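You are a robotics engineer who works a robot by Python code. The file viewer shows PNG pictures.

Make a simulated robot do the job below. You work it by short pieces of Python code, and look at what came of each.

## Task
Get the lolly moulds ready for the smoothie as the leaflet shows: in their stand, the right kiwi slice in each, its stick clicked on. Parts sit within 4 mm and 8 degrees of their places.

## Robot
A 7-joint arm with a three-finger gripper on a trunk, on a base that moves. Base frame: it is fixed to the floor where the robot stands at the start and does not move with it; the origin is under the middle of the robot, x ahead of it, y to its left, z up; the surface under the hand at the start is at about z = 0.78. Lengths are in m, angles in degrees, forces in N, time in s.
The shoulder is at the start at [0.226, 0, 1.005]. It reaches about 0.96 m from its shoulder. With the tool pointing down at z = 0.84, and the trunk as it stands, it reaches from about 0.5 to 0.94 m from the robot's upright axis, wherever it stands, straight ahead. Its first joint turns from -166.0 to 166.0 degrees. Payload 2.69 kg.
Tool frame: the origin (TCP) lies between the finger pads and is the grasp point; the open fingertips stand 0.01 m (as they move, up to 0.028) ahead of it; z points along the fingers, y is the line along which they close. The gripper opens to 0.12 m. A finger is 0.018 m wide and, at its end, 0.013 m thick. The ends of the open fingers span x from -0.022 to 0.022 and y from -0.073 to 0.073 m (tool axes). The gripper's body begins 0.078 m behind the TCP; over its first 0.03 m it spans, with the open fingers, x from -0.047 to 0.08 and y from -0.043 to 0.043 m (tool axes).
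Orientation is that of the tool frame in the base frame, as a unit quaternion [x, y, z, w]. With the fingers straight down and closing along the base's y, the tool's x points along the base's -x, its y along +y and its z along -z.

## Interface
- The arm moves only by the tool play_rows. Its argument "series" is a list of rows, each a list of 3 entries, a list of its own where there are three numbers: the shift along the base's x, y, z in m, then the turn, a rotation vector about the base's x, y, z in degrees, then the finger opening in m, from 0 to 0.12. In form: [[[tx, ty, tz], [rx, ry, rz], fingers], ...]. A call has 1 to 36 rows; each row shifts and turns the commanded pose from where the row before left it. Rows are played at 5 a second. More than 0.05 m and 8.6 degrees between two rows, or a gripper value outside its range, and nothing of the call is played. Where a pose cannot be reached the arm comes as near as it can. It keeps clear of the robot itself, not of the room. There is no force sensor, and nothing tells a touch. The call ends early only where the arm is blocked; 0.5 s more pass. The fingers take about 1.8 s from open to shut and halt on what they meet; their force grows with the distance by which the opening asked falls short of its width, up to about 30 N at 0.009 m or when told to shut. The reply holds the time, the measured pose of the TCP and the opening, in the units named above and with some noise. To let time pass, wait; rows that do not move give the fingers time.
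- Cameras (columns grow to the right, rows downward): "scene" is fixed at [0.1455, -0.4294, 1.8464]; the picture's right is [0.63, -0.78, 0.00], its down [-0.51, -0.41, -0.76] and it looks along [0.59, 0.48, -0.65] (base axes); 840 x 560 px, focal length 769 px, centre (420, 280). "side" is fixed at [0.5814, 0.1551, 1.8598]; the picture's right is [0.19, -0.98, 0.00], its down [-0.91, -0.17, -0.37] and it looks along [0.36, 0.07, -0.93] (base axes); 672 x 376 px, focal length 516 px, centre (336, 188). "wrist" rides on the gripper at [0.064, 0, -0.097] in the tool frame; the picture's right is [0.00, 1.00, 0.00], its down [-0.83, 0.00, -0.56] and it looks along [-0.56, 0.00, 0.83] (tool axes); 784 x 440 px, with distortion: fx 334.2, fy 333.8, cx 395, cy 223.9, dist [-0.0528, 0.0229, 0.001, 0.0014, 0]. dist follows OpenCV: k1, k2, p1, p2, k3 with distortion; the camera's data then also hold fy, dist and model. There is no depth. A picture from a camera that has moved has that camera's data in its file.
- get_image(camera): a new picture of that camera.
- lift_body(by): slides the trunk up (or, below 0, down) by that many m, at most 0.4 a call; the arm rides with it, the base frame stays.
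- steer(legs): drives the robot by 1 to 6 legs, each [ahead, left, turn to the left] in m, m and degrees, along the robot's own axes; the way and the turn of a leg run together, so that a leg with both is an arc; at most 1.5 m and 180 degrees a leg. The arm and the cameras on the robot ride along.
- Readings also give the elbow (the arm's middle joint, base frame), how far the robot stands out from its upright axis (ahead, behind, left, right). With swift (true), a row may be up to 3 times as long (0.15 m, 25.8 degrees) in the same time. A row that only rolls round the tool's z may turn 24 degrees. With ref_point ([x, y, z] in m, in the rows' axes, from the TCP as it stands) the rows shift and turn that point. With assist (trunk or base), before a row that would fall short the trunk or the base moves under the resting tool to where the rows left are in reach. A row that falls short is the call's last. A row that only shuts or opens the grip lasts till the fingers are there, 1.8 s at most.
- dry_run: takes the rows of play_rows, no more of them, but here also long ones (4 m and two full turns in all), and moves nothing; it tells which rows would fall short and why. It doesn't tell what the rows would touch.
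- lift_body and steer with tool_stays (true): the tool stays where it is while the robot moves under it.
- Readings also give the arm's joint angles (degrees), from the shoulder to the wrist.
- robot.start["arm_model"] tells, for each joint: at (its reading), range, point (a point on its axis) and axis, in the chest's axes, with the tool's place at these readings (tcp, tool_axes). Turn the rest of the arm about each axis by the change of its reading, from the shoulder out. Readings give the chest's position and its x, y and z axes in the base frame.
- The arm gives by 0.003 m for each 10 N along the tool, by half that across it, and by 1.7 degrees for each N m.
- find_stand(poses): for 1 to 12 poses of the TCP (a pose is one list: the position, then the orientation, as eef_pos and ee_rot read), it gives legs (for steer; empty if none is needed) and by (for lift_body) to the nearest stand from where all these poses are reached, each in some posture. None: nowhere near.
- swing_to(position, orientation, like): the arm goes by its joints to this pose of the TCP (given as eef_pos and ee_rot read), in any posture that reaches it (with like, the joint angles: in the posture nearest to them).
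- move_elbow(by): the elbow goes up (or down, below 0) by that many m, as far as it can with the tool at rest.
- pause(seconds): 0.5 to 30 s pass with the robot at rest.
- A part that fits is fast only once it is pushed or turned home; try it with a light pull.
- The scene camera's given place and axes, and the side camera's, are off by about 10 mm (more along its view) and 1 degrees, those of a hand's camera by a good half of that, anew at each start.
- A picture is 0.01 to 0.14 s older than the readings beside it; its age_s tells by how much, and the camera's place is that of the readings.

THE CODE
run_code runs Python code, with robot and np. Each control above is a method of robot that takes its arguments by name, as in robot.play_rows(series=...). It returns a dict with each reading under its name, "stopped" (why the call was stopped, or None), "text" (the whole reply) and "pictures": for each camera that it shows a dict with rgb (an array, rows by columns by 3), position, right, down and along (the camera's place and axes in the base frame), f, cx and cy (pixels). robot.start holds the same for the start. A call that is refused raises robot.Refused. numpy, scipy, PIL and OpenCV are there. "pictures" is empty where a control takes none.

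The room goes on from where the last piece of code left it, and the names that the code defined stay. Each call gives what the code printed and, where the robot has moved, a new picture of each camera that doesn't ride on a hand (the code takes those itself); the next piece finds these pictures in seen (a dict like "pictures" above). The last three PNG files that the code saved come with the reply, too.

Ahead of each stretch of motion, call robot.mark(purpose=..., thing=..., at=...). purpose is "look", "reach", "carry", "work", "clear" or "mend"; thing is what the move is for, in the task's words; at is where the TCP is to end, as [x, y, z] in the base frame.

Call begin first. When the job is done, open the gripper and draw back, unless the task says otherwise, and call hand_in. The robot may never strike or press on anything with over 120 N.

Request:
begin()

```text
The code runs in /workdir/runs/start0.
time_s: 0.0
eef_pos: [0.4948, -0.1658, 1.0067]
ee_rot: [0.001, 1.0, 0.0, 0.0]
finger_gap: 0.1204
joint angles: [97.1, 103.2, -55.1, 125.0, -57.6, 108.9, -142.2]
elbow: [0.213, -0.3461, 1.1086]
trunk travel left (down, up): [-0.582, 0.031]
robot x, y, heading: [0.0006, 0.0006, 0.0]
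stands out: [0.546, 0.306, 0.306, 0.422]
chest position: [0.125, 0.0001, 1.0048]
chest axes: [[1.0, 0.0, 0.0], [0.0, 1.0, 0.0], [0.0, 0.0, 1.0]]
at 0 s; pictures: scene, side
```

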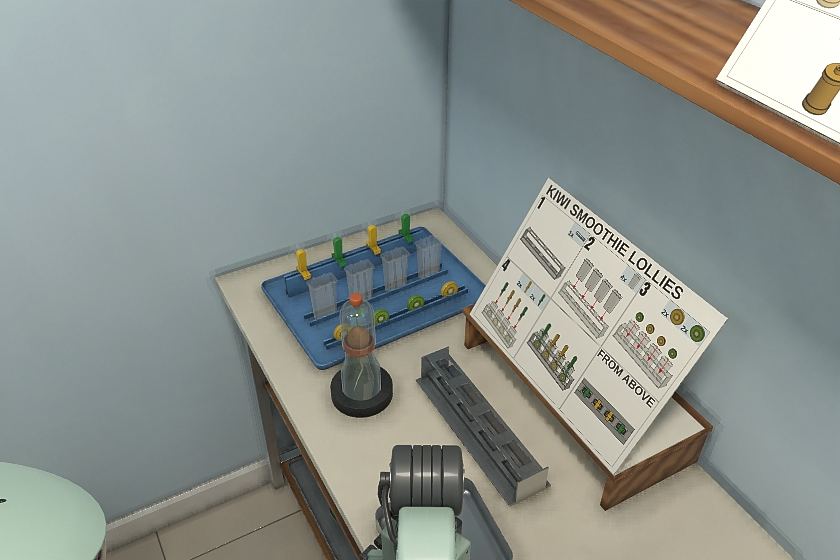

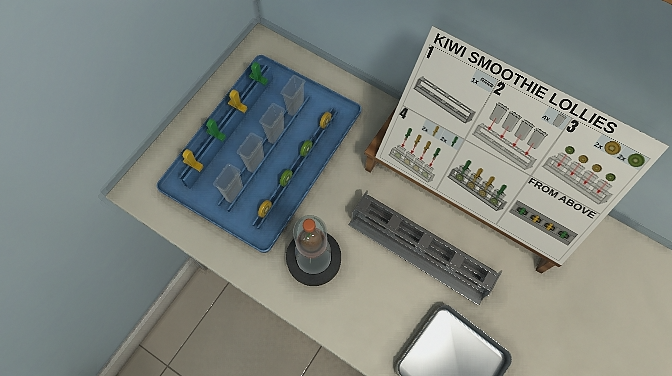

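```python
from PIL import Image
import cv2, json
print(robot.start.keys())
print(robot.start['arm_model'])
P={}
for c in ['scene','side','wrist']:
    r=robot.get_image(camera=c)
    P[c]=r['pictures'][c]
    print(c,{k:v for k,v in P[c].items() if k!='rgb'})
def crop(img,box,s,name):
    im=Image.fromarray(img).crop(box); im=im.resize((int(im.width*s),int(im.height*s)),Image.BICUBIC); im.save(name)
crop(P['scene']['rgb'],(460,170,740,480),4,'a.png')
crop(P['side']['rgb'],(370,15,672,275),4.5,'b.png')
Image.fromarray(P['wrist']['rgb']).save('c.png')
```

```text
dict_keys(['stopped', 'text', 'time_s', 'eef_pos', 'ee_rot', 'finger_gap', 'joint angles', 'elbow', 'trunk travel left (down, up)', 'robot x, y, heading', 'stands out', 'chest position', 'chest axes', 'pictures', 'arm_model'])
{'at': [97.08, 103.25, -55.08, 125.02, -57.57, 108.93, -142.24], 'range': [[-164.0, 164.0], [-66.0, 124.0], [-147.0, 147.0], [2.0, 147.0], [-164.0, 164.0], [-115.0, 115.0], [-172.0, 172.0]], 'point': [[0.1, 0.0, 0.1], [0.1, 0.0, 0.0], [0.0871, -0.1043, 0.0247], [0.0861, -0.3467, 0.1021], [0.1857, -0.3074, 0.1575], [0.3689, -0.1659, 0.237], [0.3689, -0.1659, 0.167]], 'axis': [[0.0, 0.0, -1.0], [-0.9924, 0.1232, 0.0], [-0.1199, -0.966, 0.2291], [-0.545, 0.2569, 0.7981], [0.7484, 0.5782, 0.3249], [-0.6113, 0.7914, -0.0003], [0.0006, 0.0, -1.0]], 'slides': [False, False, False, False, False, False, False], 'tcp': [0.369, -0.1659, 0.0016], 'tool_axes': [[-1.0, 0.0013, -0.0006], [0.0013, 1.0, 0.0], [0.0006, 0.0, -1.0]]}
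scene {'position': array([ 0.1455, -0.4294,  1.8464]), 'right': array([ 0.6315, -0.7754,  0.    ]), 'down': array([-0.5066, -0.4126, -0.7571]), 'along': array([ 0.587 ,  0.4781, -0.6533]), 'f': 769.3, 'cx': 420.0, 'cy': 280.0, 'age_s': 0.108}
side {'position': array([0.5814, 0.1551, 1.8598]), 'right': array([ 0.1861, -0.9825,  0.    ]), 'down': array([-0.9129, -0.1729, -0.3697]), 'along': array([ 0.3632,  0.0688, -0.9292]), 'f': 516.5, 'cx': 336.0, 'cy': 188.0, 'age_s': 0.104}
wrist {'position': array([ 0.4325, -0.1672,  1.1044]), 'right': array([-4.e-03,  1.e+00, -1.e-04]), 'down': array([0.8308, 0.0034, 0.5565]), 'along': array([ 0.5565,  0.0022, -0.8308]), 'f': 334.2, 'cx': 395.0, 'cy': 223.9, 'fy': 333.8, 'dist': array([-0.0528,  0.0229,  0.001 ,  0.0014,  0.    ]), 'model': 'radial', 'age_s': 0.09}
at 0 s; pictures: a.png, b.png, c.png
```

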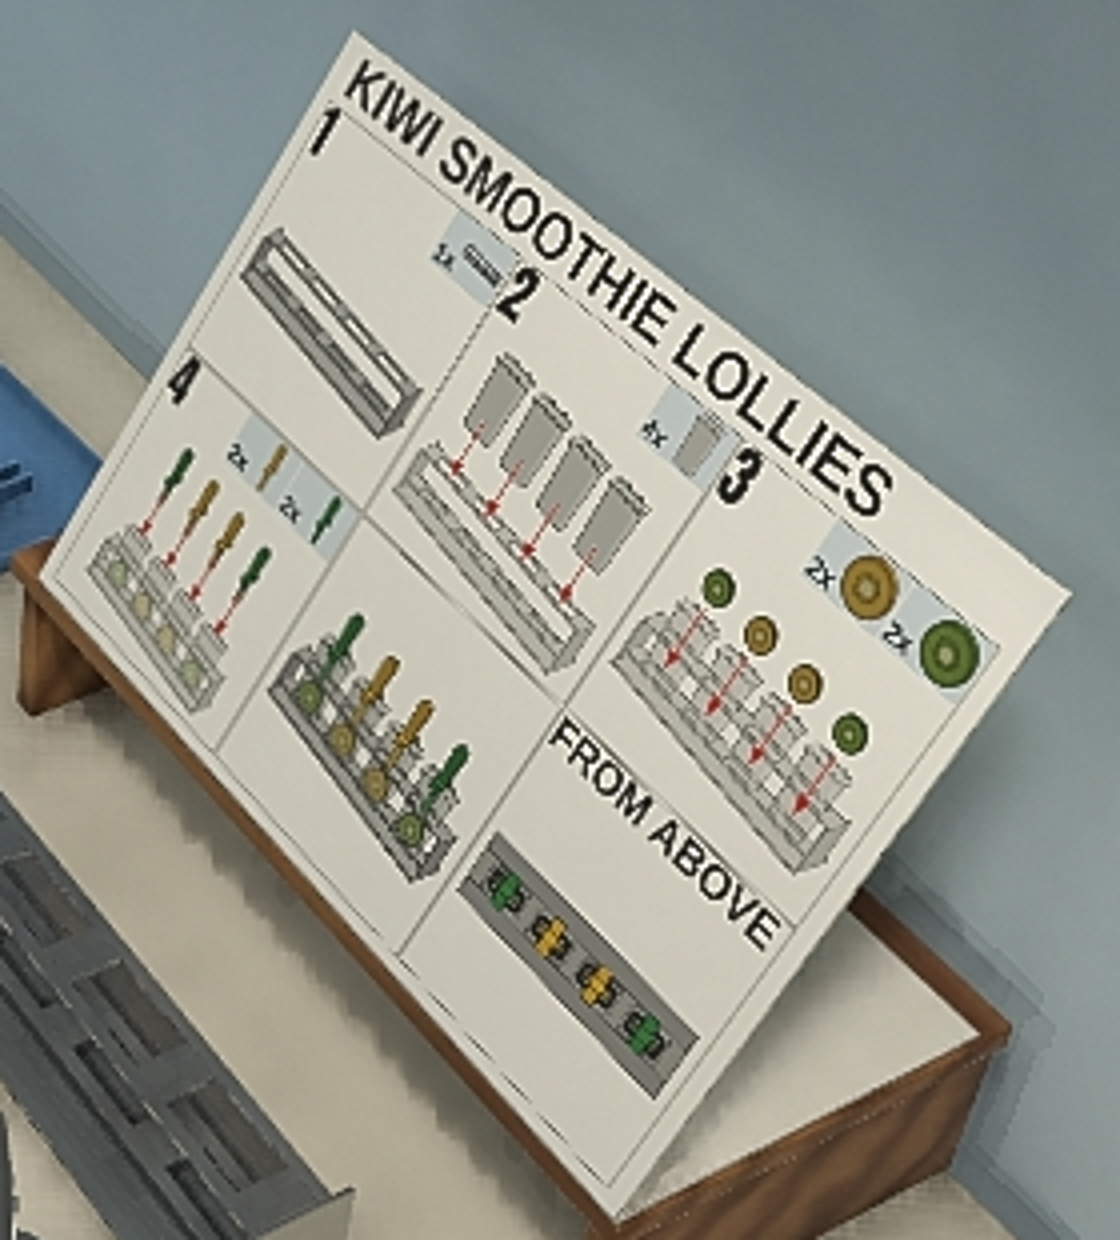

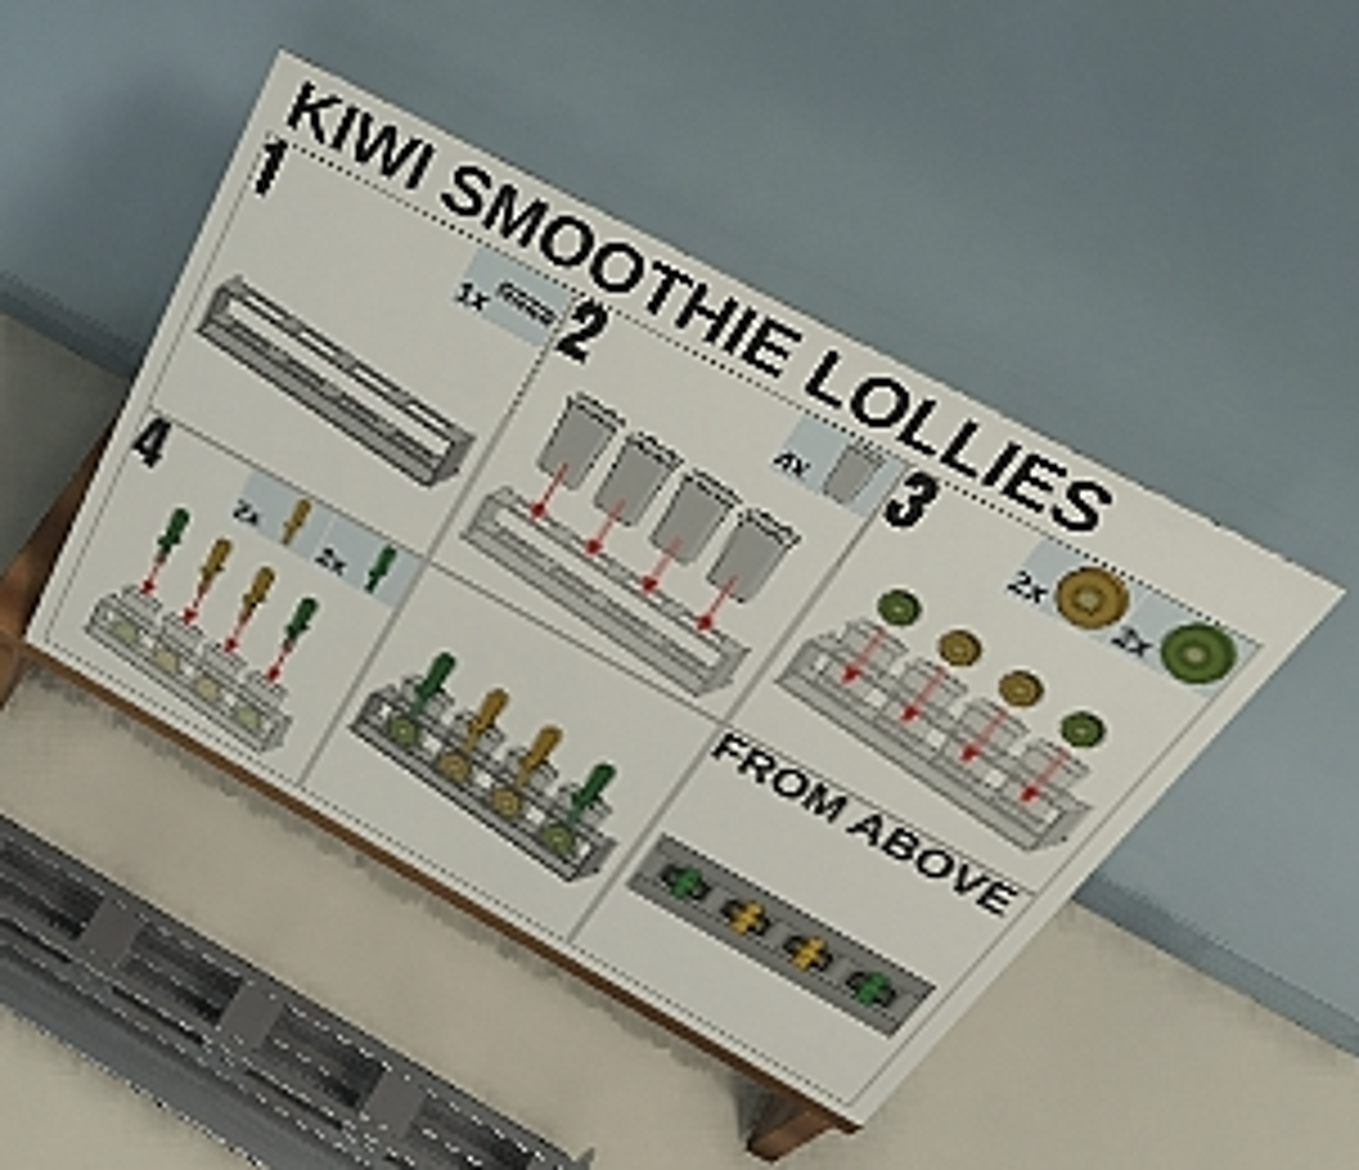

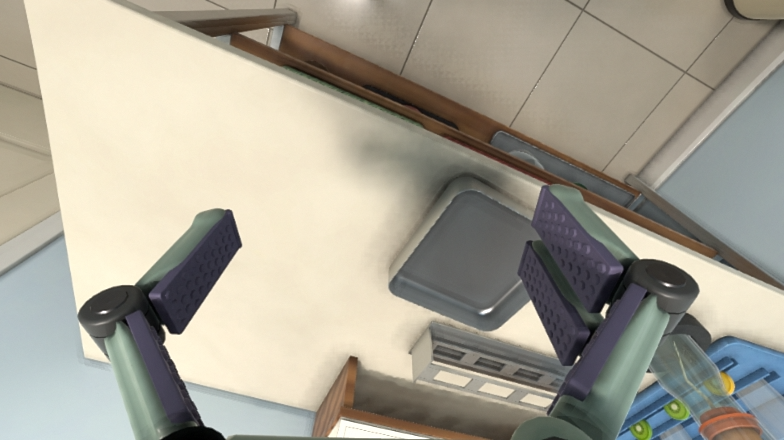

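```python
def avg(c,n=8):
    ims=[robot.get_image(camera=c)['pictures'][c] for i in range(n)]
    p=dict(ims[-1]); p['rgb']=np.clip(np.mean([i['rgb'].astype(float) for i in ims],0)+.5,0,255).astype(np.uint8); return p
S0=avg('scene'); D0=avg('side'); W0=avg('wrist')
crop(S0['rgb'],(250,195,500,425),5.5,'a.png')
crop(D0['rgb'],(145,45,375,295),5.5,'b.png')
crop(S0['rgb'],(400,335,570,515),7,'c.png')
```

```text
at 0 s; pictures: a.png, b.png, c.png
```

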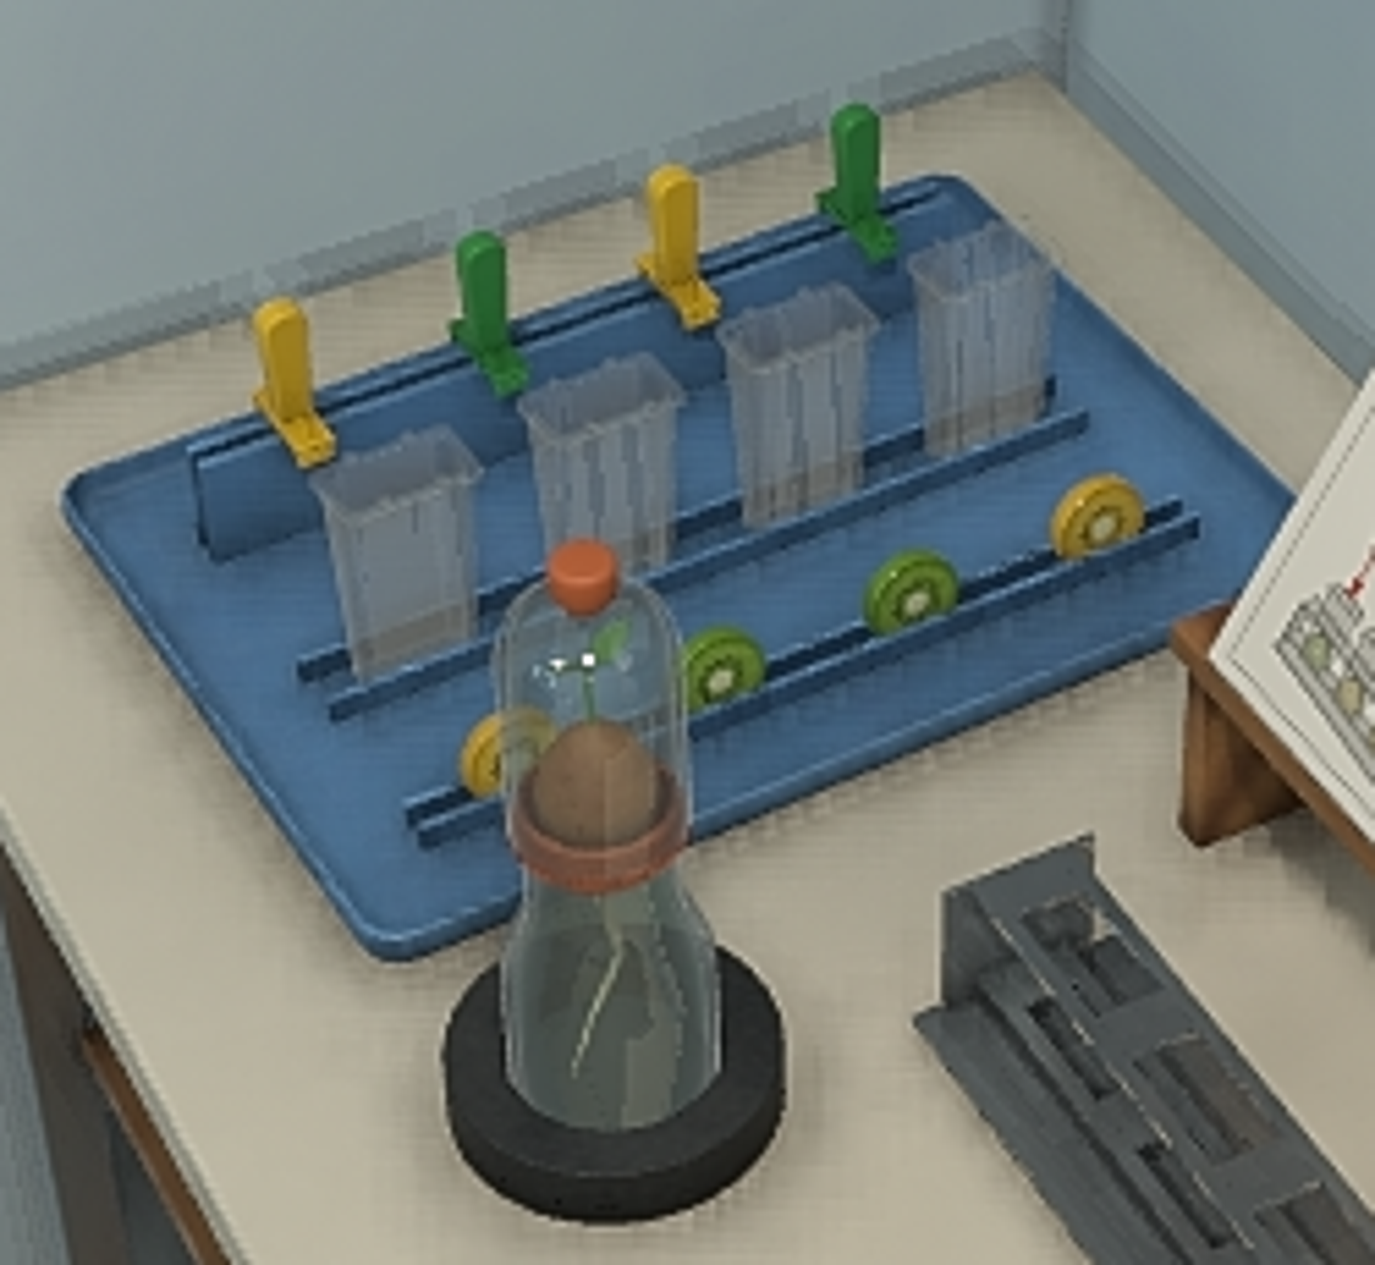

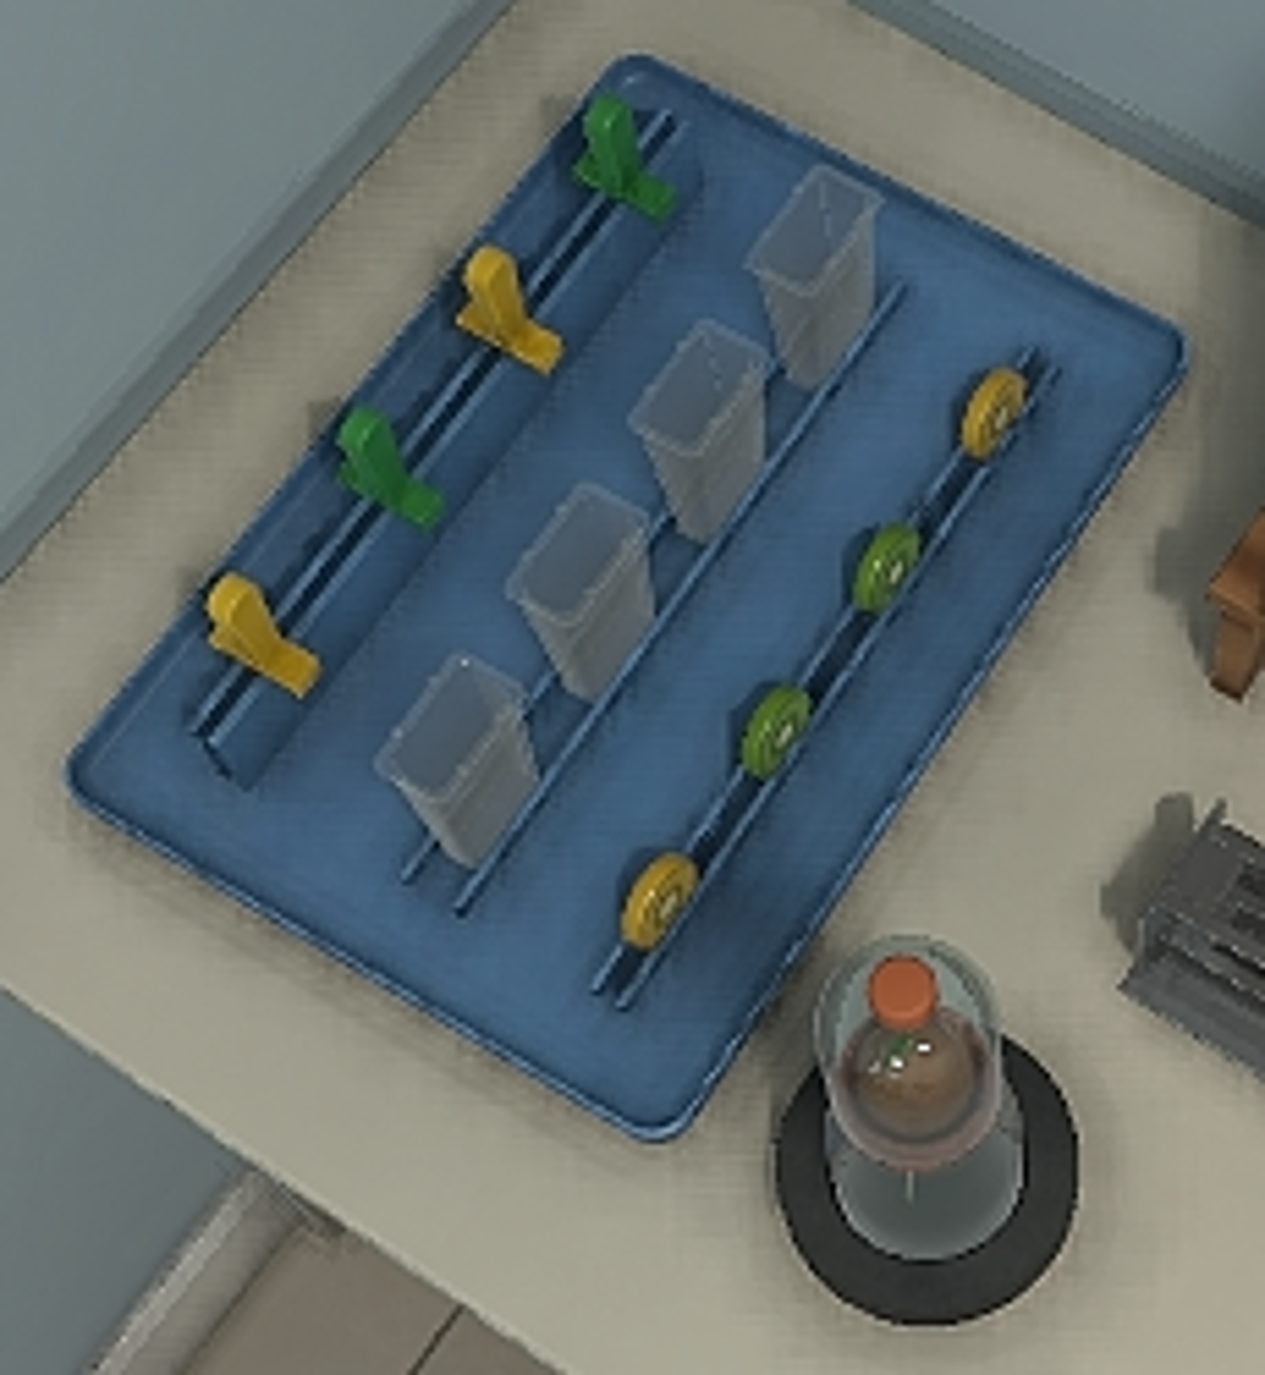

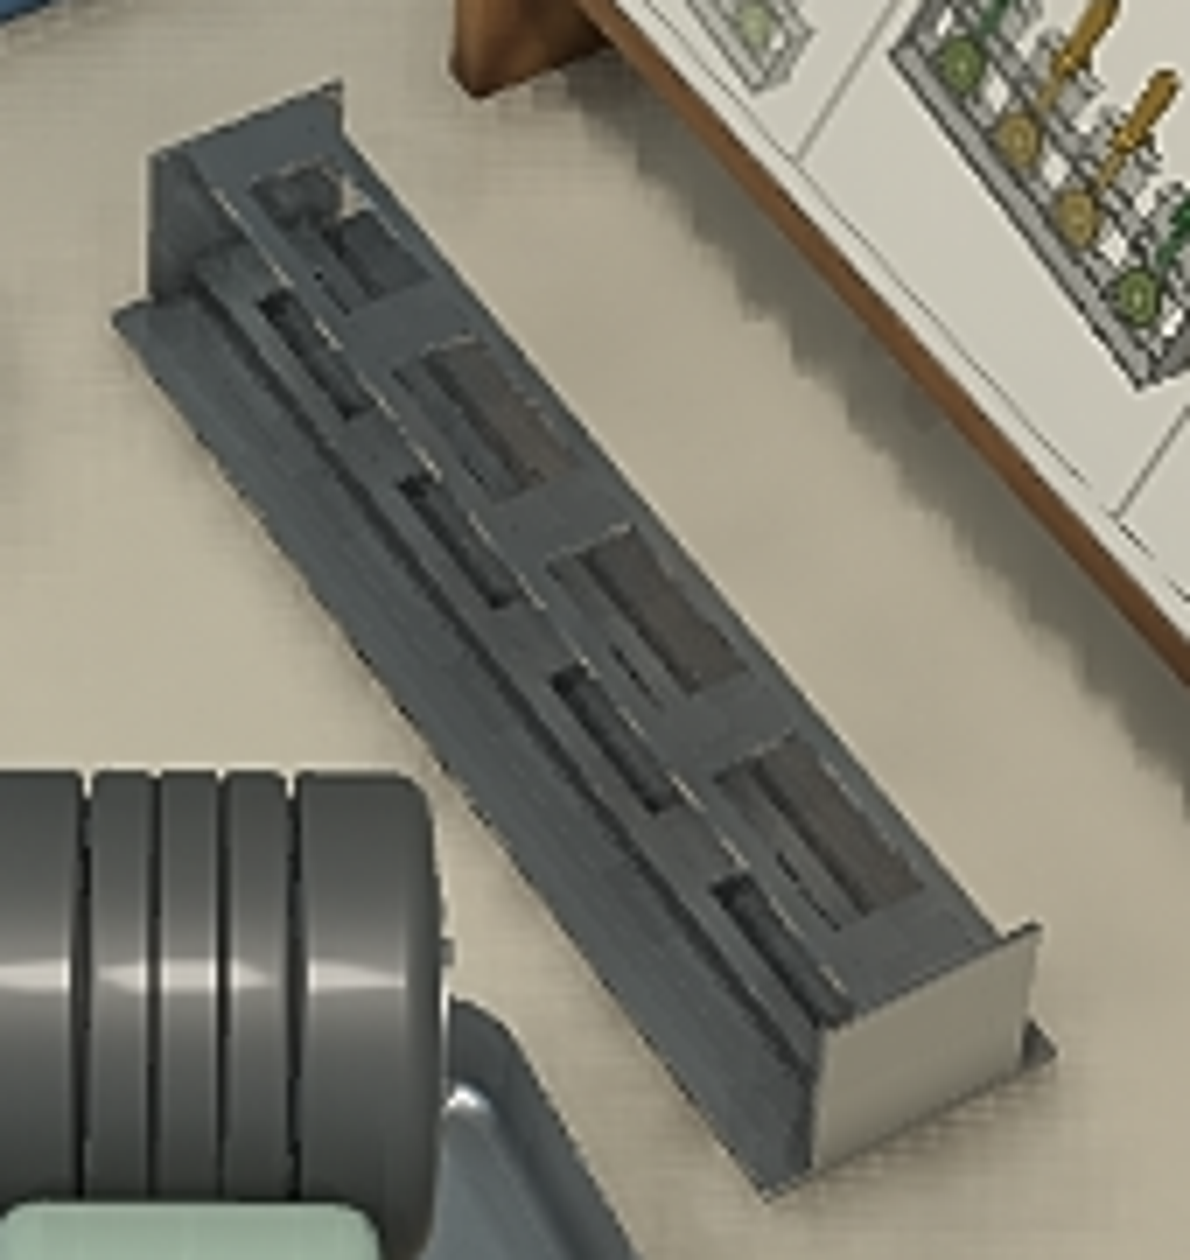

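```python
crop(D0['rgb'],(340,180,520,320),7,'a.png')
crop(W0['rgb'],(390,290,784,440),3.5,'b.png')
crop(D0['rgb'],(490,170,610,260),10,'c.png')
```

```text
at 0 s; pictures: a.png, b.png, c.png
```

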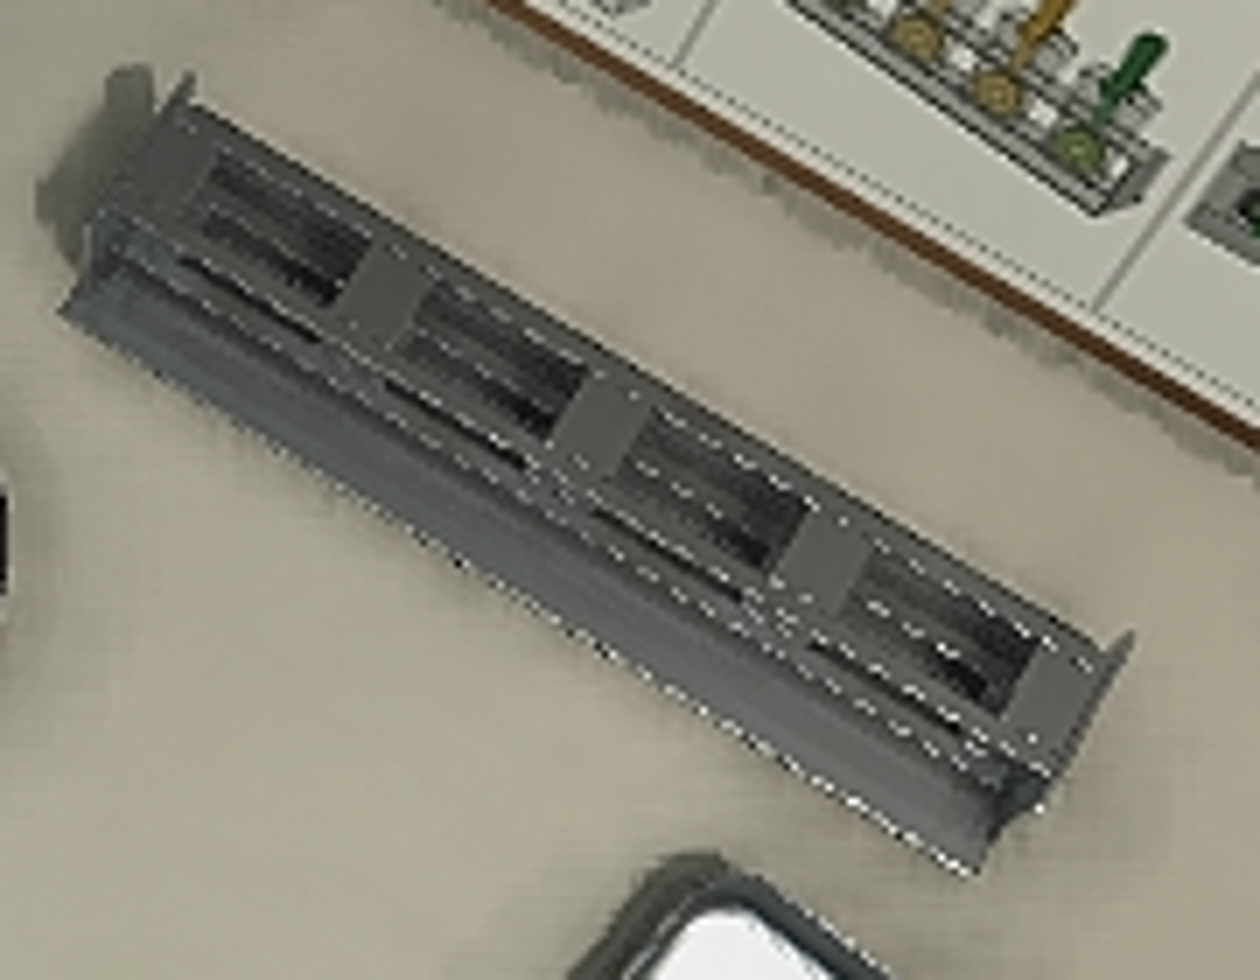

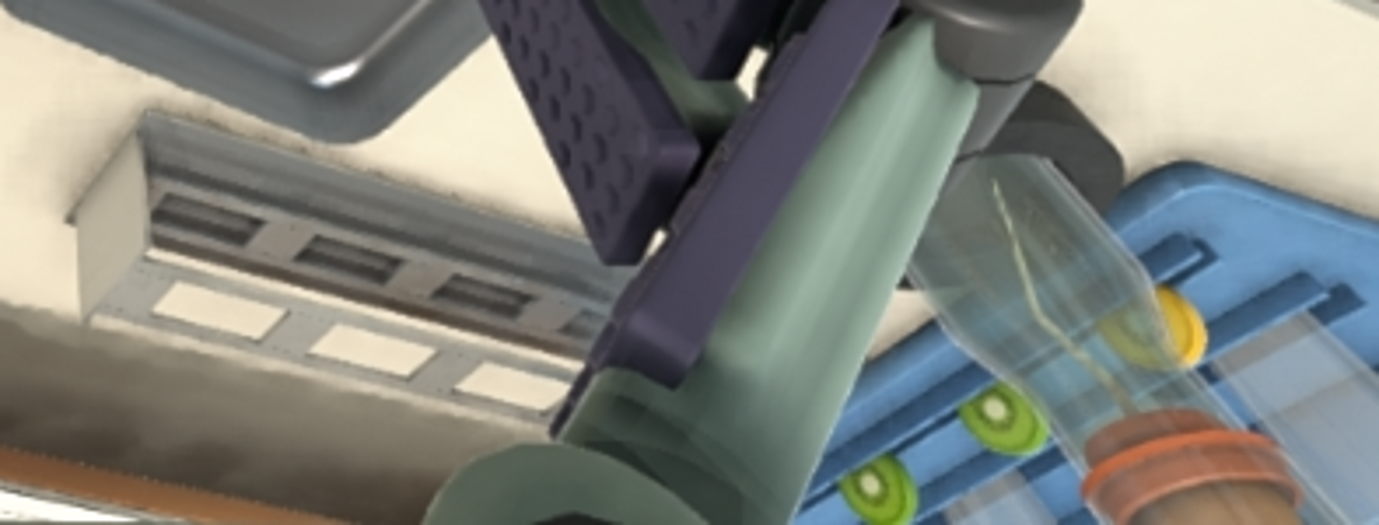

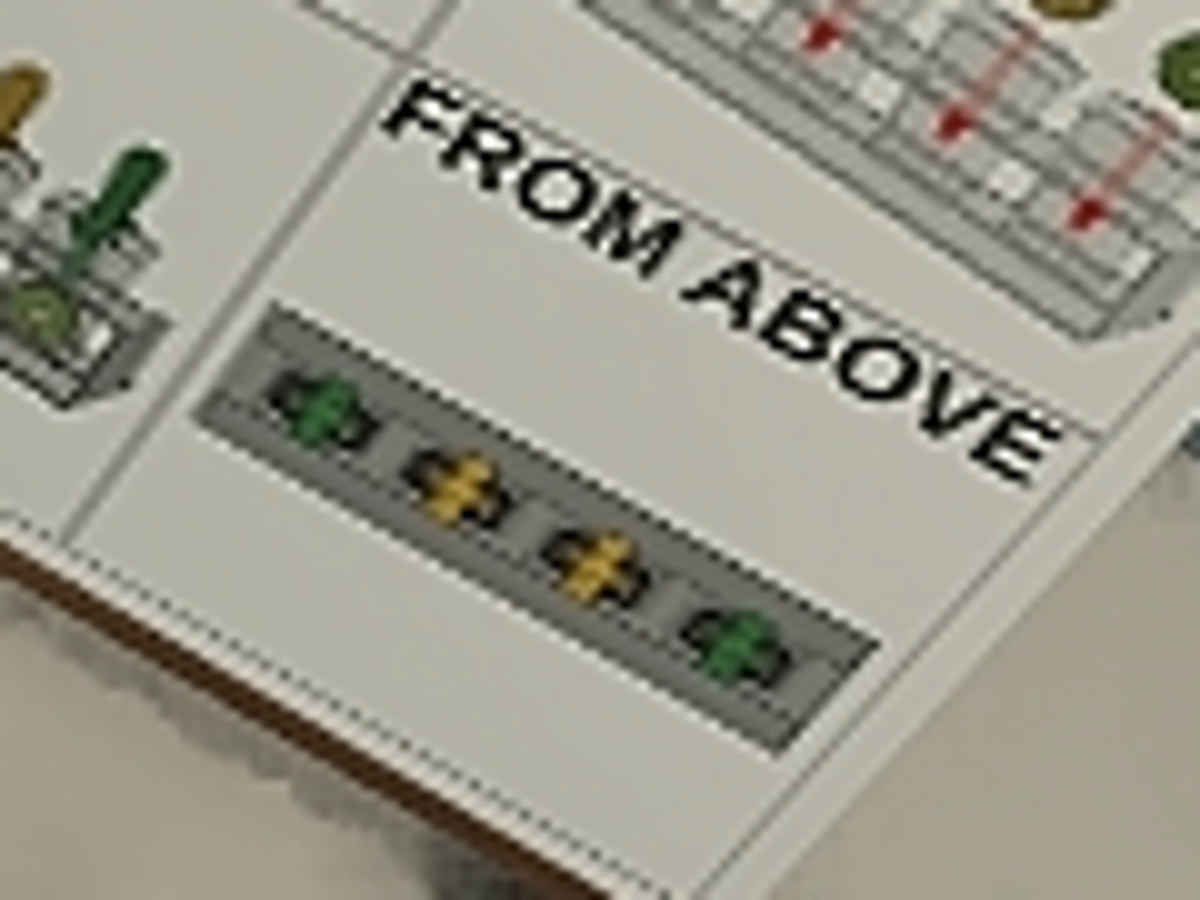

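```python
from scipy.spatial.transform import Rotation as Rot
from scipy.optimize import least_squares
np.set_printoptions(precision=4,suppress=True,linewidth=160)
def ray(p,uv):
    u,v=uv
    if 'dist' in p:
        K=np.array([[p['f'],0,p['cx']],[0,p['fy'],p['cy']],[0,0,1]])
        x,y=cv2.undistortPointsIter(np.array([[[u,v]]],float),K,np.array(p['dist']),None,None,(3,50,1e-9))[0,0]
    else: x,y=(u-p['cx'])/p['f'],(v-p['cy'])/p['f']
    d=np.array(p['along'])+x*np.array(p['right'])+y*np.array(p['down'])
    return np.array(p['position']),d/np.linalg.norm(d)
def proj(p,X):
    X=np.atleast_2d(X)-p['position']
    z=X@p['along']; x=X@p['right']/z; y=X@p['down']/z
    if 'dist' in p:
        k1,k2,p1,p2,k3=p['dist']; r2=x*x+y*y; k=1+k1*r2+k2*r2*r2+k3*r2**3
        x,y=x*k+2*p1*x*y+p2*(r2+2*x*x), y*k+p1*(r2+2*y*y)+2*p2*x*y
    return np.c_[p['f']*x+p['cx'],p.get('fy',p['f'])*y+p['cy']]
def onz(p,uv,z):
    o,d=ray(p,uv); return o+d*(z-o[2])/d[2]
def tri(*obs):
    A=np.zeros((3,3));b=np.zeros(3);rs=[ray(p,uv) for p,uv in obs]
    for o,d in rs:
        M=np.eye(3)-np.outer(d,d);A+=M;b+=M@o
    X=np.linalg.solve(A,b)
    return X,[round(float(np.linalg.norm(np.cross(X-o,d))),4) for o,d in rs]
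sa=lambda u,v:(250+u/5.5,195+v/5.5)
db=lambda u,v:(145+u/5.5,45+v/5.5)
sc=lambda u,v:(400+u/7,335+v/7)
da=lambda u,v:(340+u/7,180+v/7)
pairs={
'stick0top':(sa(279,308),db(230,592)),'stick1top':(sa(481,240),db(358,425)),'stick2top':(sa(672,175),db(486,265)),'stick3top':(sa(855,113),db(605,112)),
'sl0':(sa(508,753),db(660,900)),'sl1':(sa(719,671),db(777,731)),'sl2':(sa(911,593),db(886,567)),'sl3':(sa(1098,518),db(994,412)),
'm0a':(sa(311,481),db(377,765)),'m0b':(sa(340,520),db(436,800)),'m0c':(sa(483,470),db(524,686)),'m0d':(sa(447,427),db(463,654)),
'm3a':(sa(908,262),db(748,262)),'m3b':(sa(940,298),db(805,292)),'m3c':(sa(1056,255),db(884,196)),'m3d':(sa(1018,220),db(822,166)),
'cap':(sa(583,560),db(902,988)),
'railS_a':(sa(420,828),db(620,1005)),'railS_b':(sa(1197,515),db(1057,370)),
'railM_a':(sa(332,703),db(460,910)),'railM_b':(sa(1086,413),db(903,286)),
'railK_a':(sa(190,452),db(195,730)),
'st_baseNL':(sc(112,320),da(58,312)),'st_baseNR':(sc(768,1200),da(975,877)),
'st_topFL':(sc(340,82),da(192,72)),'st_topFR':(sc(1040,925),da(1133,632)),'st_topNL':(sc(150,158),da(92,218)),'st_topNR':(sc(822,1030),da(1040,808)),
'leafTL':((460+353/4,170+31/4),(370+280/4.5,15+48/4.5)),'leafTR':((460+1072/4,170+594/4),(370+1346/4.5,15+591/4.5)),
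'leafBL':((460+40/4,170+578/4),(370+26/4.5,15+640/4.5)),'leafBR':((460+616/4,170+1220/4),(370+862/4.5,15+1124/4.5)),
'tableNL':((215,277),(103,197)),'tableFL':((439,208),(258,24))}
T0={}
for k,(a,b) in pairs.items():
    T0[k],e=tri((S0,a),(D0,b)); print(k,T0[k],e)
```

```text
stick0top [1.0037 0.5869 0.8059] [0.0132, 0.0132]
stick1top [1.0875 0.5566 0.8057] [0.0139, 0.0139]
stick2top [1.1681 0.5231 0.8095] [0.0162, 0.0162]
stick3top [1.249  0.4914 0.812 ] [0.0182, 0.0182]
sl0 [0.9278 0.3965 0.7374] [0.0135, 0.0135]
sl1 [1.011  0.3651 0.7381] [0.0137, 0.0137]
sl2 [1.0933 0.336  0.7388] [0.0157, 0.0157]
sl3 [1.1735 0.3045 0.7424] [0.0174, 0.0174]
m0a [0.9438 0.5092 0.7984] [0.013, 0.013]
m0b [0.9317 0.4805 0.8033] [0.0132, 0.0132]
m0c [0.9852 0.458  0.8051] [0.0135, 0.0135]
m0d [0.9944 0.4858 0.8053] [0.0134, 0.0134]
m3a [1.1898 0.4142 0.807 ] [0.018, 0.018]
m3b [1.1768 0.3864 0.8111] [0.0186, 0.0186]
m3c [1.2225 0.3623 0.8189] [0.0206, 0.0206]
m3d [1.2364 0.3928 0.8131] [0.0203, 0.0203]
cap [0.8394 0.2617 0.9726] [0.0118, 0.0118]
railS_a [0.885  0.4036 0.7258] [0.0118, 0.0118]
railS_b [1.2056 0.281  0.7345] [0.0159, 0.0159]
railM_a [0.9155 0.4818 0.719 ] [0.0115, 0.0115]
railM_b [1.2399 0.3608 0.724 ] [0.0178, 0.0178]
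railK_a [0.9641 0.6066 0.7459] [0.0123, 0.0123]
st_baseNL [0.9288 0.202  0.7266] [0.0138, 0.0138]
st_baseNR [ 0.7974 -0.1027  0.7514] [0.0131, 0.0131]
st_topFL [0.9935 0.1727 0.79  ] [0.0151, 0.0151]
st_topFR [ 0.8646 -0.1279  0.809 ] [0.0137, 0.0137]
st_topNL [0.94   0.1957 0.7879] [0.0155, 0.0155]
st_topNR [ 0.8082 -0.1051  0.8097] [0.0135, 0.0135]
leafTL [1.1906 0.1097 1.1082] [0.0204, 0.0204]
leafTR [ 1.0188 -0.2809  1.1253] [0.0169, 0.0169]
leafBL [1.0538 0.1675 0.8354] [0.0163, 0.0163]
leafBR [ 0.8827 -0.2276  0.8588] [0.0145, 0.0145]
tableNL [0.9104 0.8056 0.6718] [0.0068, 0.0068]
tableFL [1.4589 0.554  0.6916] [0.0202, 0.0202]
at 0 s; pictures: none, as the robot has not moved
```

```python
crop(W0['rgb'],(300,150,560,440),5,'a.png')
crop(S0['rgb'],(340,400,740,560),3.5,'b.png')
crop(D0['rgb'],(370,230,600,376),6,'c.png')
```

```text
at 0 s; pictures: a.png, b.png, c.png
```

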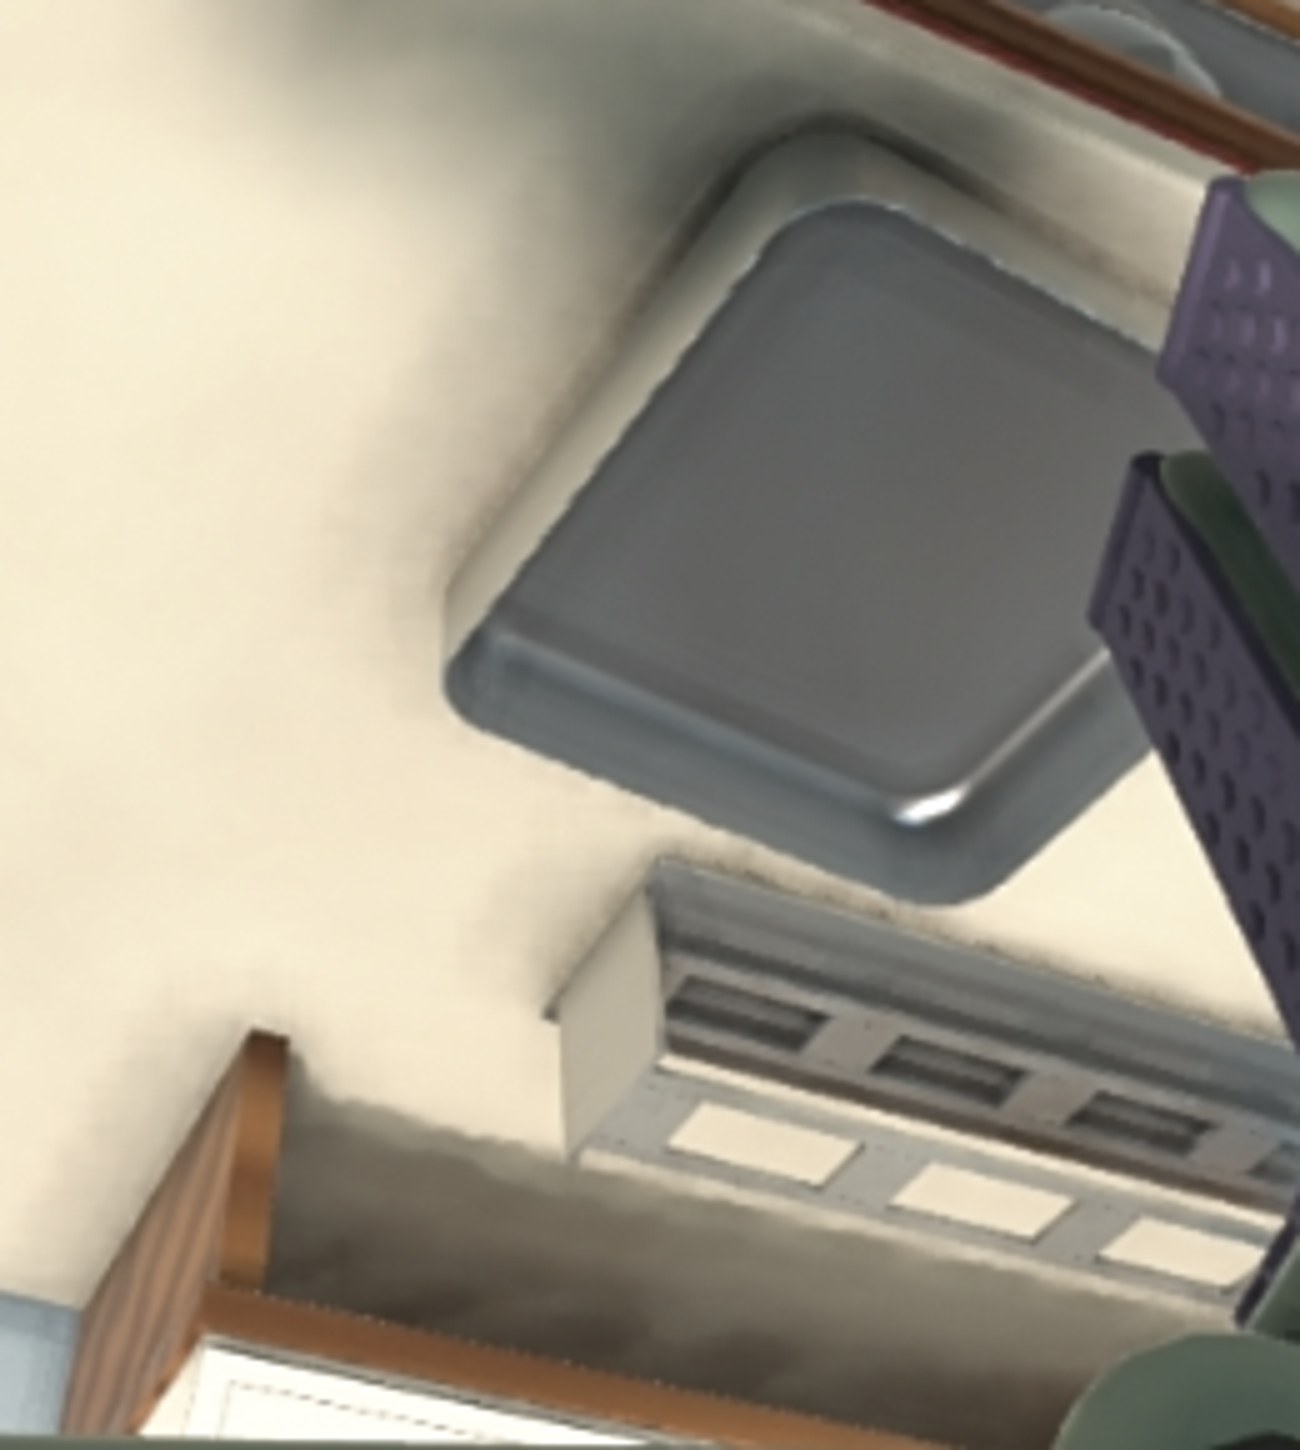

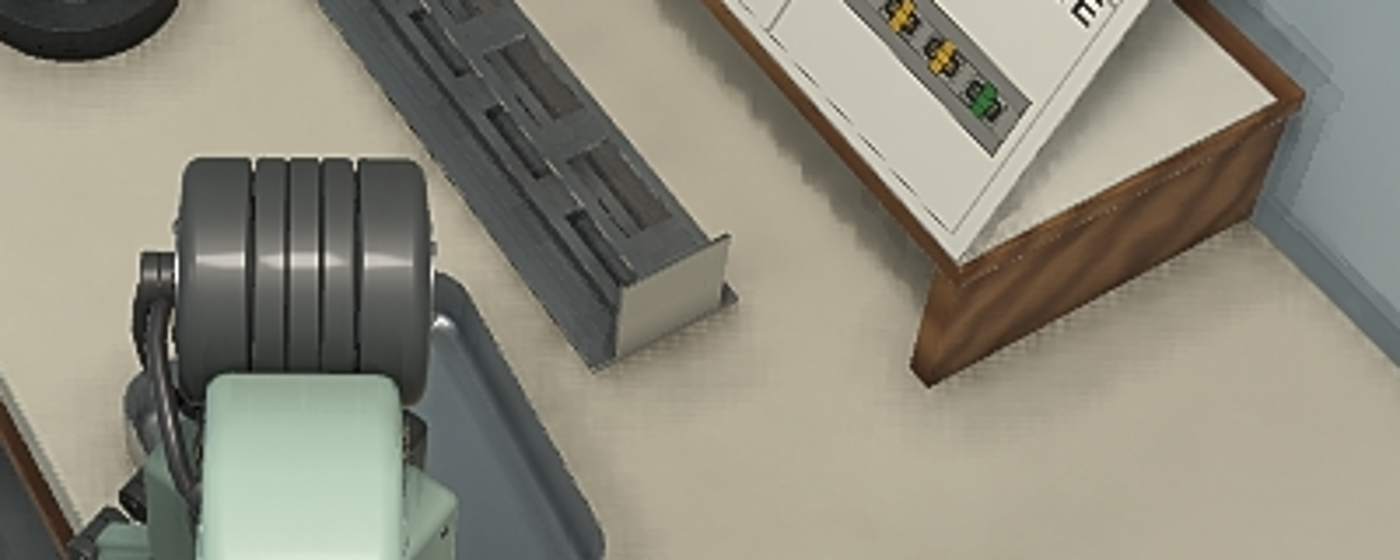

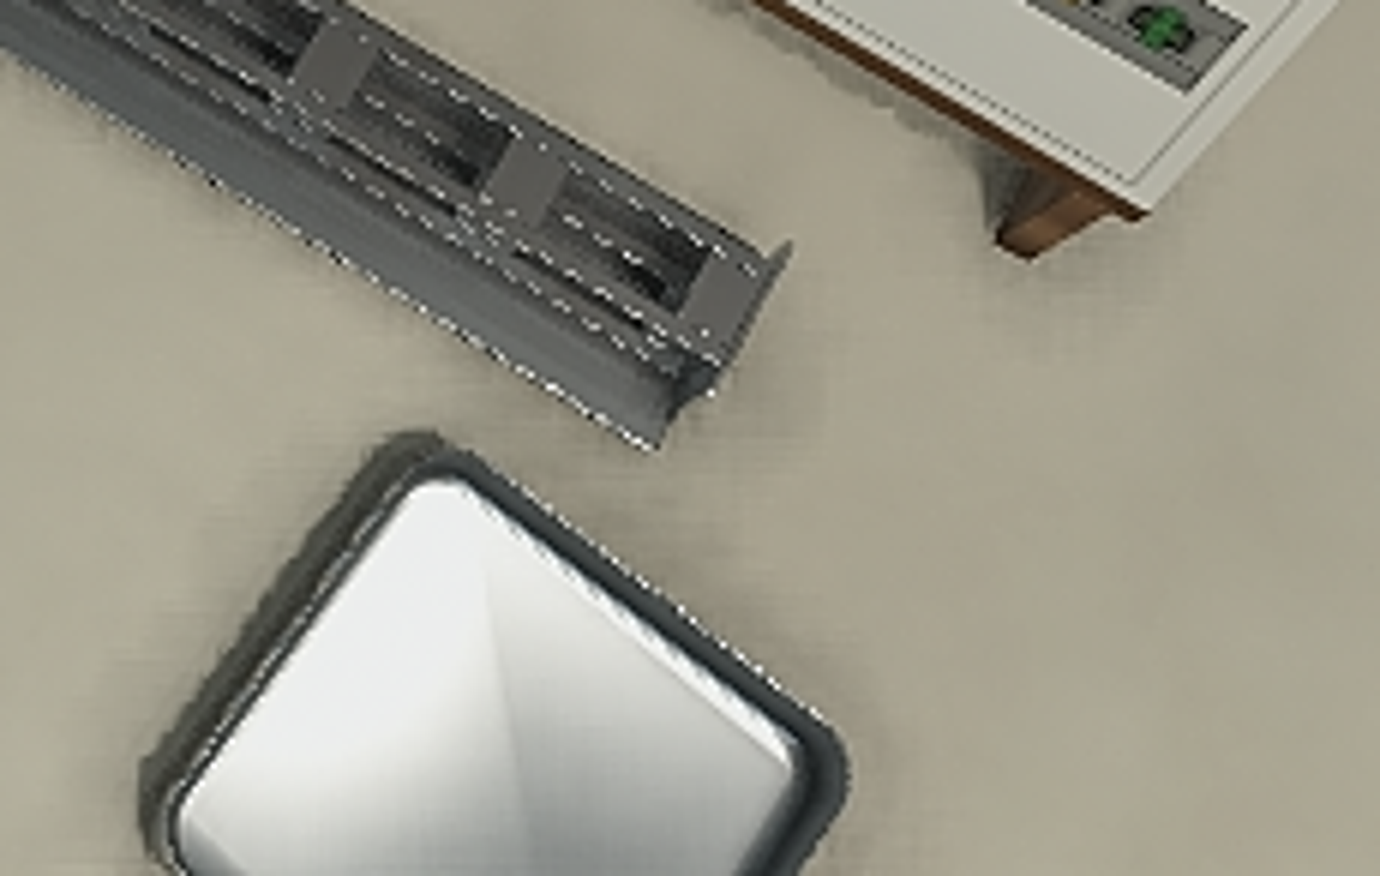

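```python
wa=lambda u,v:(300+u/5,150+v/5)
wb=lambda u,v:(390+u/3.5,290+v/3.5)
IM={'S0':S0,'D0':D0,'W0':W0}
OBS={k:{'S0':a,'D0':b} for k,(a,b) in pairs.items()}
OBS['st_baseNR']['W0']=wa(657,855)
OBS['st_baseFR']={'S0':sc(1058,1052),'W0':wa(541,1016)}
OBS['st_topFR']['W0']=wa(566,1166); OBS['st_topNR']['W0']=wa(660,1048)
OBS['leafBR']['W0']=wa(206,1336)
OBS['foot']={'S0':(340+928/3.5,400+388/3.5),'D0':(370+1030/6,230+261/6),'W0':wa(250,1029)}
OBS['sl0']['W0']=wb(1155,328);OBS['sl1']['W0']=wb(1003,418);OBS['sl2']['W0']=wb(878,490)
OBS['h3NR']={'S0':sc(835,935),'W0':wa(706,1098)}
OBS['h3FR']={'S0':sc(928,884),'W0':wa(666,1141),'D0':da(1040,642)}
del OBS['h3NR']
def camkind(n): return n[0]
def adj(p,x):
    # x: 6 params in the camera's own axes
    R=np.array([p['right'],p['down'],p['along']]).T
    U,_,Vt=np.linalg.svd(R);R=U@Vt
    R2=R@Rot.from_rotvec(x[3:]).as_matrix()
    q=dict(p);q['position']=np.array(p['position'])+R@x[:3];q['right'],q['down'],q['along']=R2.T
    return q
CAL={'S':np.zeros(6),'D':np.zeros(6),'W':np.zeros(6)}
def cam(n): return adj(IM[n],CAL[n[0]])
def BA(extra=None,verbose=True):
    keys=list(OBS)
    X0=np.array([tri(*[(cam(n),uv) for n,uv in OBS[k].items()])[0] for k in keys])
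    x0=np.r_[CAL['S'],CAL['D'],CAL['W'],X0.ravel()]
    def f(x):
        c={'S':x[:6],'D':x[6:12],'W':x[12:18]};X=dict(zip(keys,x[18:].reshape(-1,3)))
        r=[]
        for n in IM:
            ks=[k for k in keys if n in OBS[k]]
            if not ks: continue
            r.append(((proj(adj(IM[n],c[n[0]]),np.array([X[k] for k in ks]))-np.array([OBS[k][n] for k in ks]))/0.6).ravel())
        for n,s in (('S',1),('D',1),('W',.55)):
            r.append(c[n]/(s*np.array([.008,.008,.015,.015,.015,.015])))
        if extra: r.append(np.array(extra(X)))
        return np.concatenate(r)
    s=least_squares(f,x0,loss='soft_l1',f_scale=2,x_scale=0.01)
    x=s.x;CAL.update({'S':x[:6],'D':x[6:12],'W':x[12:18]});X=dict(zip(keys,x[18:].reshape(-1,3)))
    for n in CAL: print(n,CAL[n][:3],np.degrees(CAL[n][3:]))
    if verbose:
        for k in keys: print(k,X[k],{n:round(float(np.linalg.norm(proj(cam(n),X[k])[0]-uv)),1) for n,uv in OBS[k].items()})
    return X
def extra(X):
    r=[(X['foot'][2]-.78)/.004]
    for a,b in [('st_baseNL','st_baseNR'),('st_baseNR','st_baseFR'),('st_topFL','st_topFR'),('st_topNL','st_topNR'),('st_topNR','st_topFR'),('sl0','sl3'),('sl1','sl2'),('stick0top','stick3top'),('leafTL','leafTR'),('leafBL','leafBR'),('railS_a','railS_b'),('railM_a','railM_b'),('tableNL','foot'),('tableFL','foot')]:
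        r.append((X[a][2]-X[b][2])/.001)
    return r
X=BA(extra)
```

```text
S [ 0.0125 -0.0005 -0.0093] [1.3653 0.853  0.5742]
D [ 0.0005 -0.0015  0.0151] [0.3014 0.6965 0.4491]
W [ 0.0027 -0.0023 -0.0033] [ 0.2374 -0.1974 -0.5737]
stick0top [0.9929 0.5304 0.8892] {'S0': 0.2, 'D0': 0.2}
stick1top [1.0715 0.5019 0.8883] {'S0': 0.4, 'D0': 0.4}
stick2top [1.1487 0.4714 0.8893] {'S0': 0.2, 'D0': 0.2}
stick3top [1.2266 0.4422 0.8892] {'S0': 0.2, 'D0': 0.2}
sl0 [0.9289 0.3621 0.8062] {'S0': 0.3, 'D0': 0.5, 'W0': 0.2}
sl1 [1.0087 0.3315 0.8061] {'S0': 0.3, 'D0': 0.5, 'W0': 0.4}
sl2 [1.0871 0.3029 0.8057] {'S0': 0.1, 'D0': 0.3, 'W0': 0.2}
sl3 [1.1655 0.2733 0.8062] {'S0': 0.0, 'D0': 0.0}
m0a [0.9403 0.4633 0.8737] {'S0': 0.3, 'D0': 0.3}
m0b [0.9299 0.438  0.8754] {'S0': 0.4, 'D0': 0.4}
m0c [0.9806 0.4166 0.8765] {'S0': 0.0, 'D0': 0.0}
m0d [0.9881 0.4413 0.8794] {'S0': 0.1, 'D0': 0.1}
m3a [1.1756 0.374  0.8763] {'S0': 0.1, 'D0': 0.1}
m3b [1.1648 0.349  0.8774] {'S0': 0.4, 'D0': 0.4}
m3c [1.2101 0.3267 0.8822] {'S0': 0.9, 'D0': 0.9}
m3d [1.2216 0.3543 0.8796] {'S0': 0.7, 'D0': 0.7}
cap [0.8468 0.2401 1.0173] {'S0': 0.7, 'D0': 0.7}
railS_a [0.8885 0.3689 0.7955] {'S0': 0.2, 'D0': 0.2}
railS_b [1.1984 0.2513 0.7957] {'S0': 0.9, 'D0': 1.0}
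railM_a [0.916  0.4398 0.7949] {'S0': 0.1, 'D0': 0.1}
railM_b [1.2257 0.3239 0.7949] {'S0': 0.2, 'D0': 0.2}
railK_a [0.9566 0.5489 0.8336] {'S0': 0.3, 'D0': 0.3}
st_baseNL [0.9337 0.1807 0.7822] {'S0': 0.3, 'D0': 0.3}
st_baseNR [ 0.8109 -0.1104  0.7825] {'S0': 0.3, 'D0': 0.1, 'W0': 0.3}
st_topFL [0.9973 0.1527 0.8391] {'S0': 0.0, 'D0': 0.0}
st_topFR [ 0.8761 -0.1362  0.8391] {'S0': 0.4, 'D0': 0.4, 'W0': 0.5}
st_topNL [0.9449 0.1753 0.8387] {'S0': 0.6, 'D0': 0.6}
st_topNR [ 0.8211 -0.1132  0.8388] {'S0': 0.4, 'D0': 0.3, 'W0': 0.4}
leafTL [1.1938 0.091  1.1372] {'S0': 0.1, 'D0': 0.1}
leafTR [ 1.0312 -0.2928  1.1372] {'S0': 0.2, 'D0': 0.2}
leafBL [1.0567 0.1475 0.8805] {'S0': 0.3, 'D0': 0.3}
leafBR [ 0.8948 -0.2349  0.8802] {'S0': 0.2, 'D0': 0.3, 'W0': 0.3}
tableNL [0.9027 0.7225 0.7806] {'S0': 0.6, 'D0': 0.6}
tableFL [1.4236 0.4965 0.7807] {'S0': 0.4, 'D0': 0.4}
st_baseFR [ 0.8873 -0.1417  0.7826] {'S0': 0.1, 'W0': 0.2}
foot [ 0.9    -0.2347  0.7806] {'S0': 0.2, 'D0': 0.2, 'W0': 0.0}
h3FR [ 0.8697 -0.1093  0.8365] {'S0': 0.9, 'W0': 0.8, 'D0': 0.7}
at 0 s; pictures: none, as the robot has not moved
```

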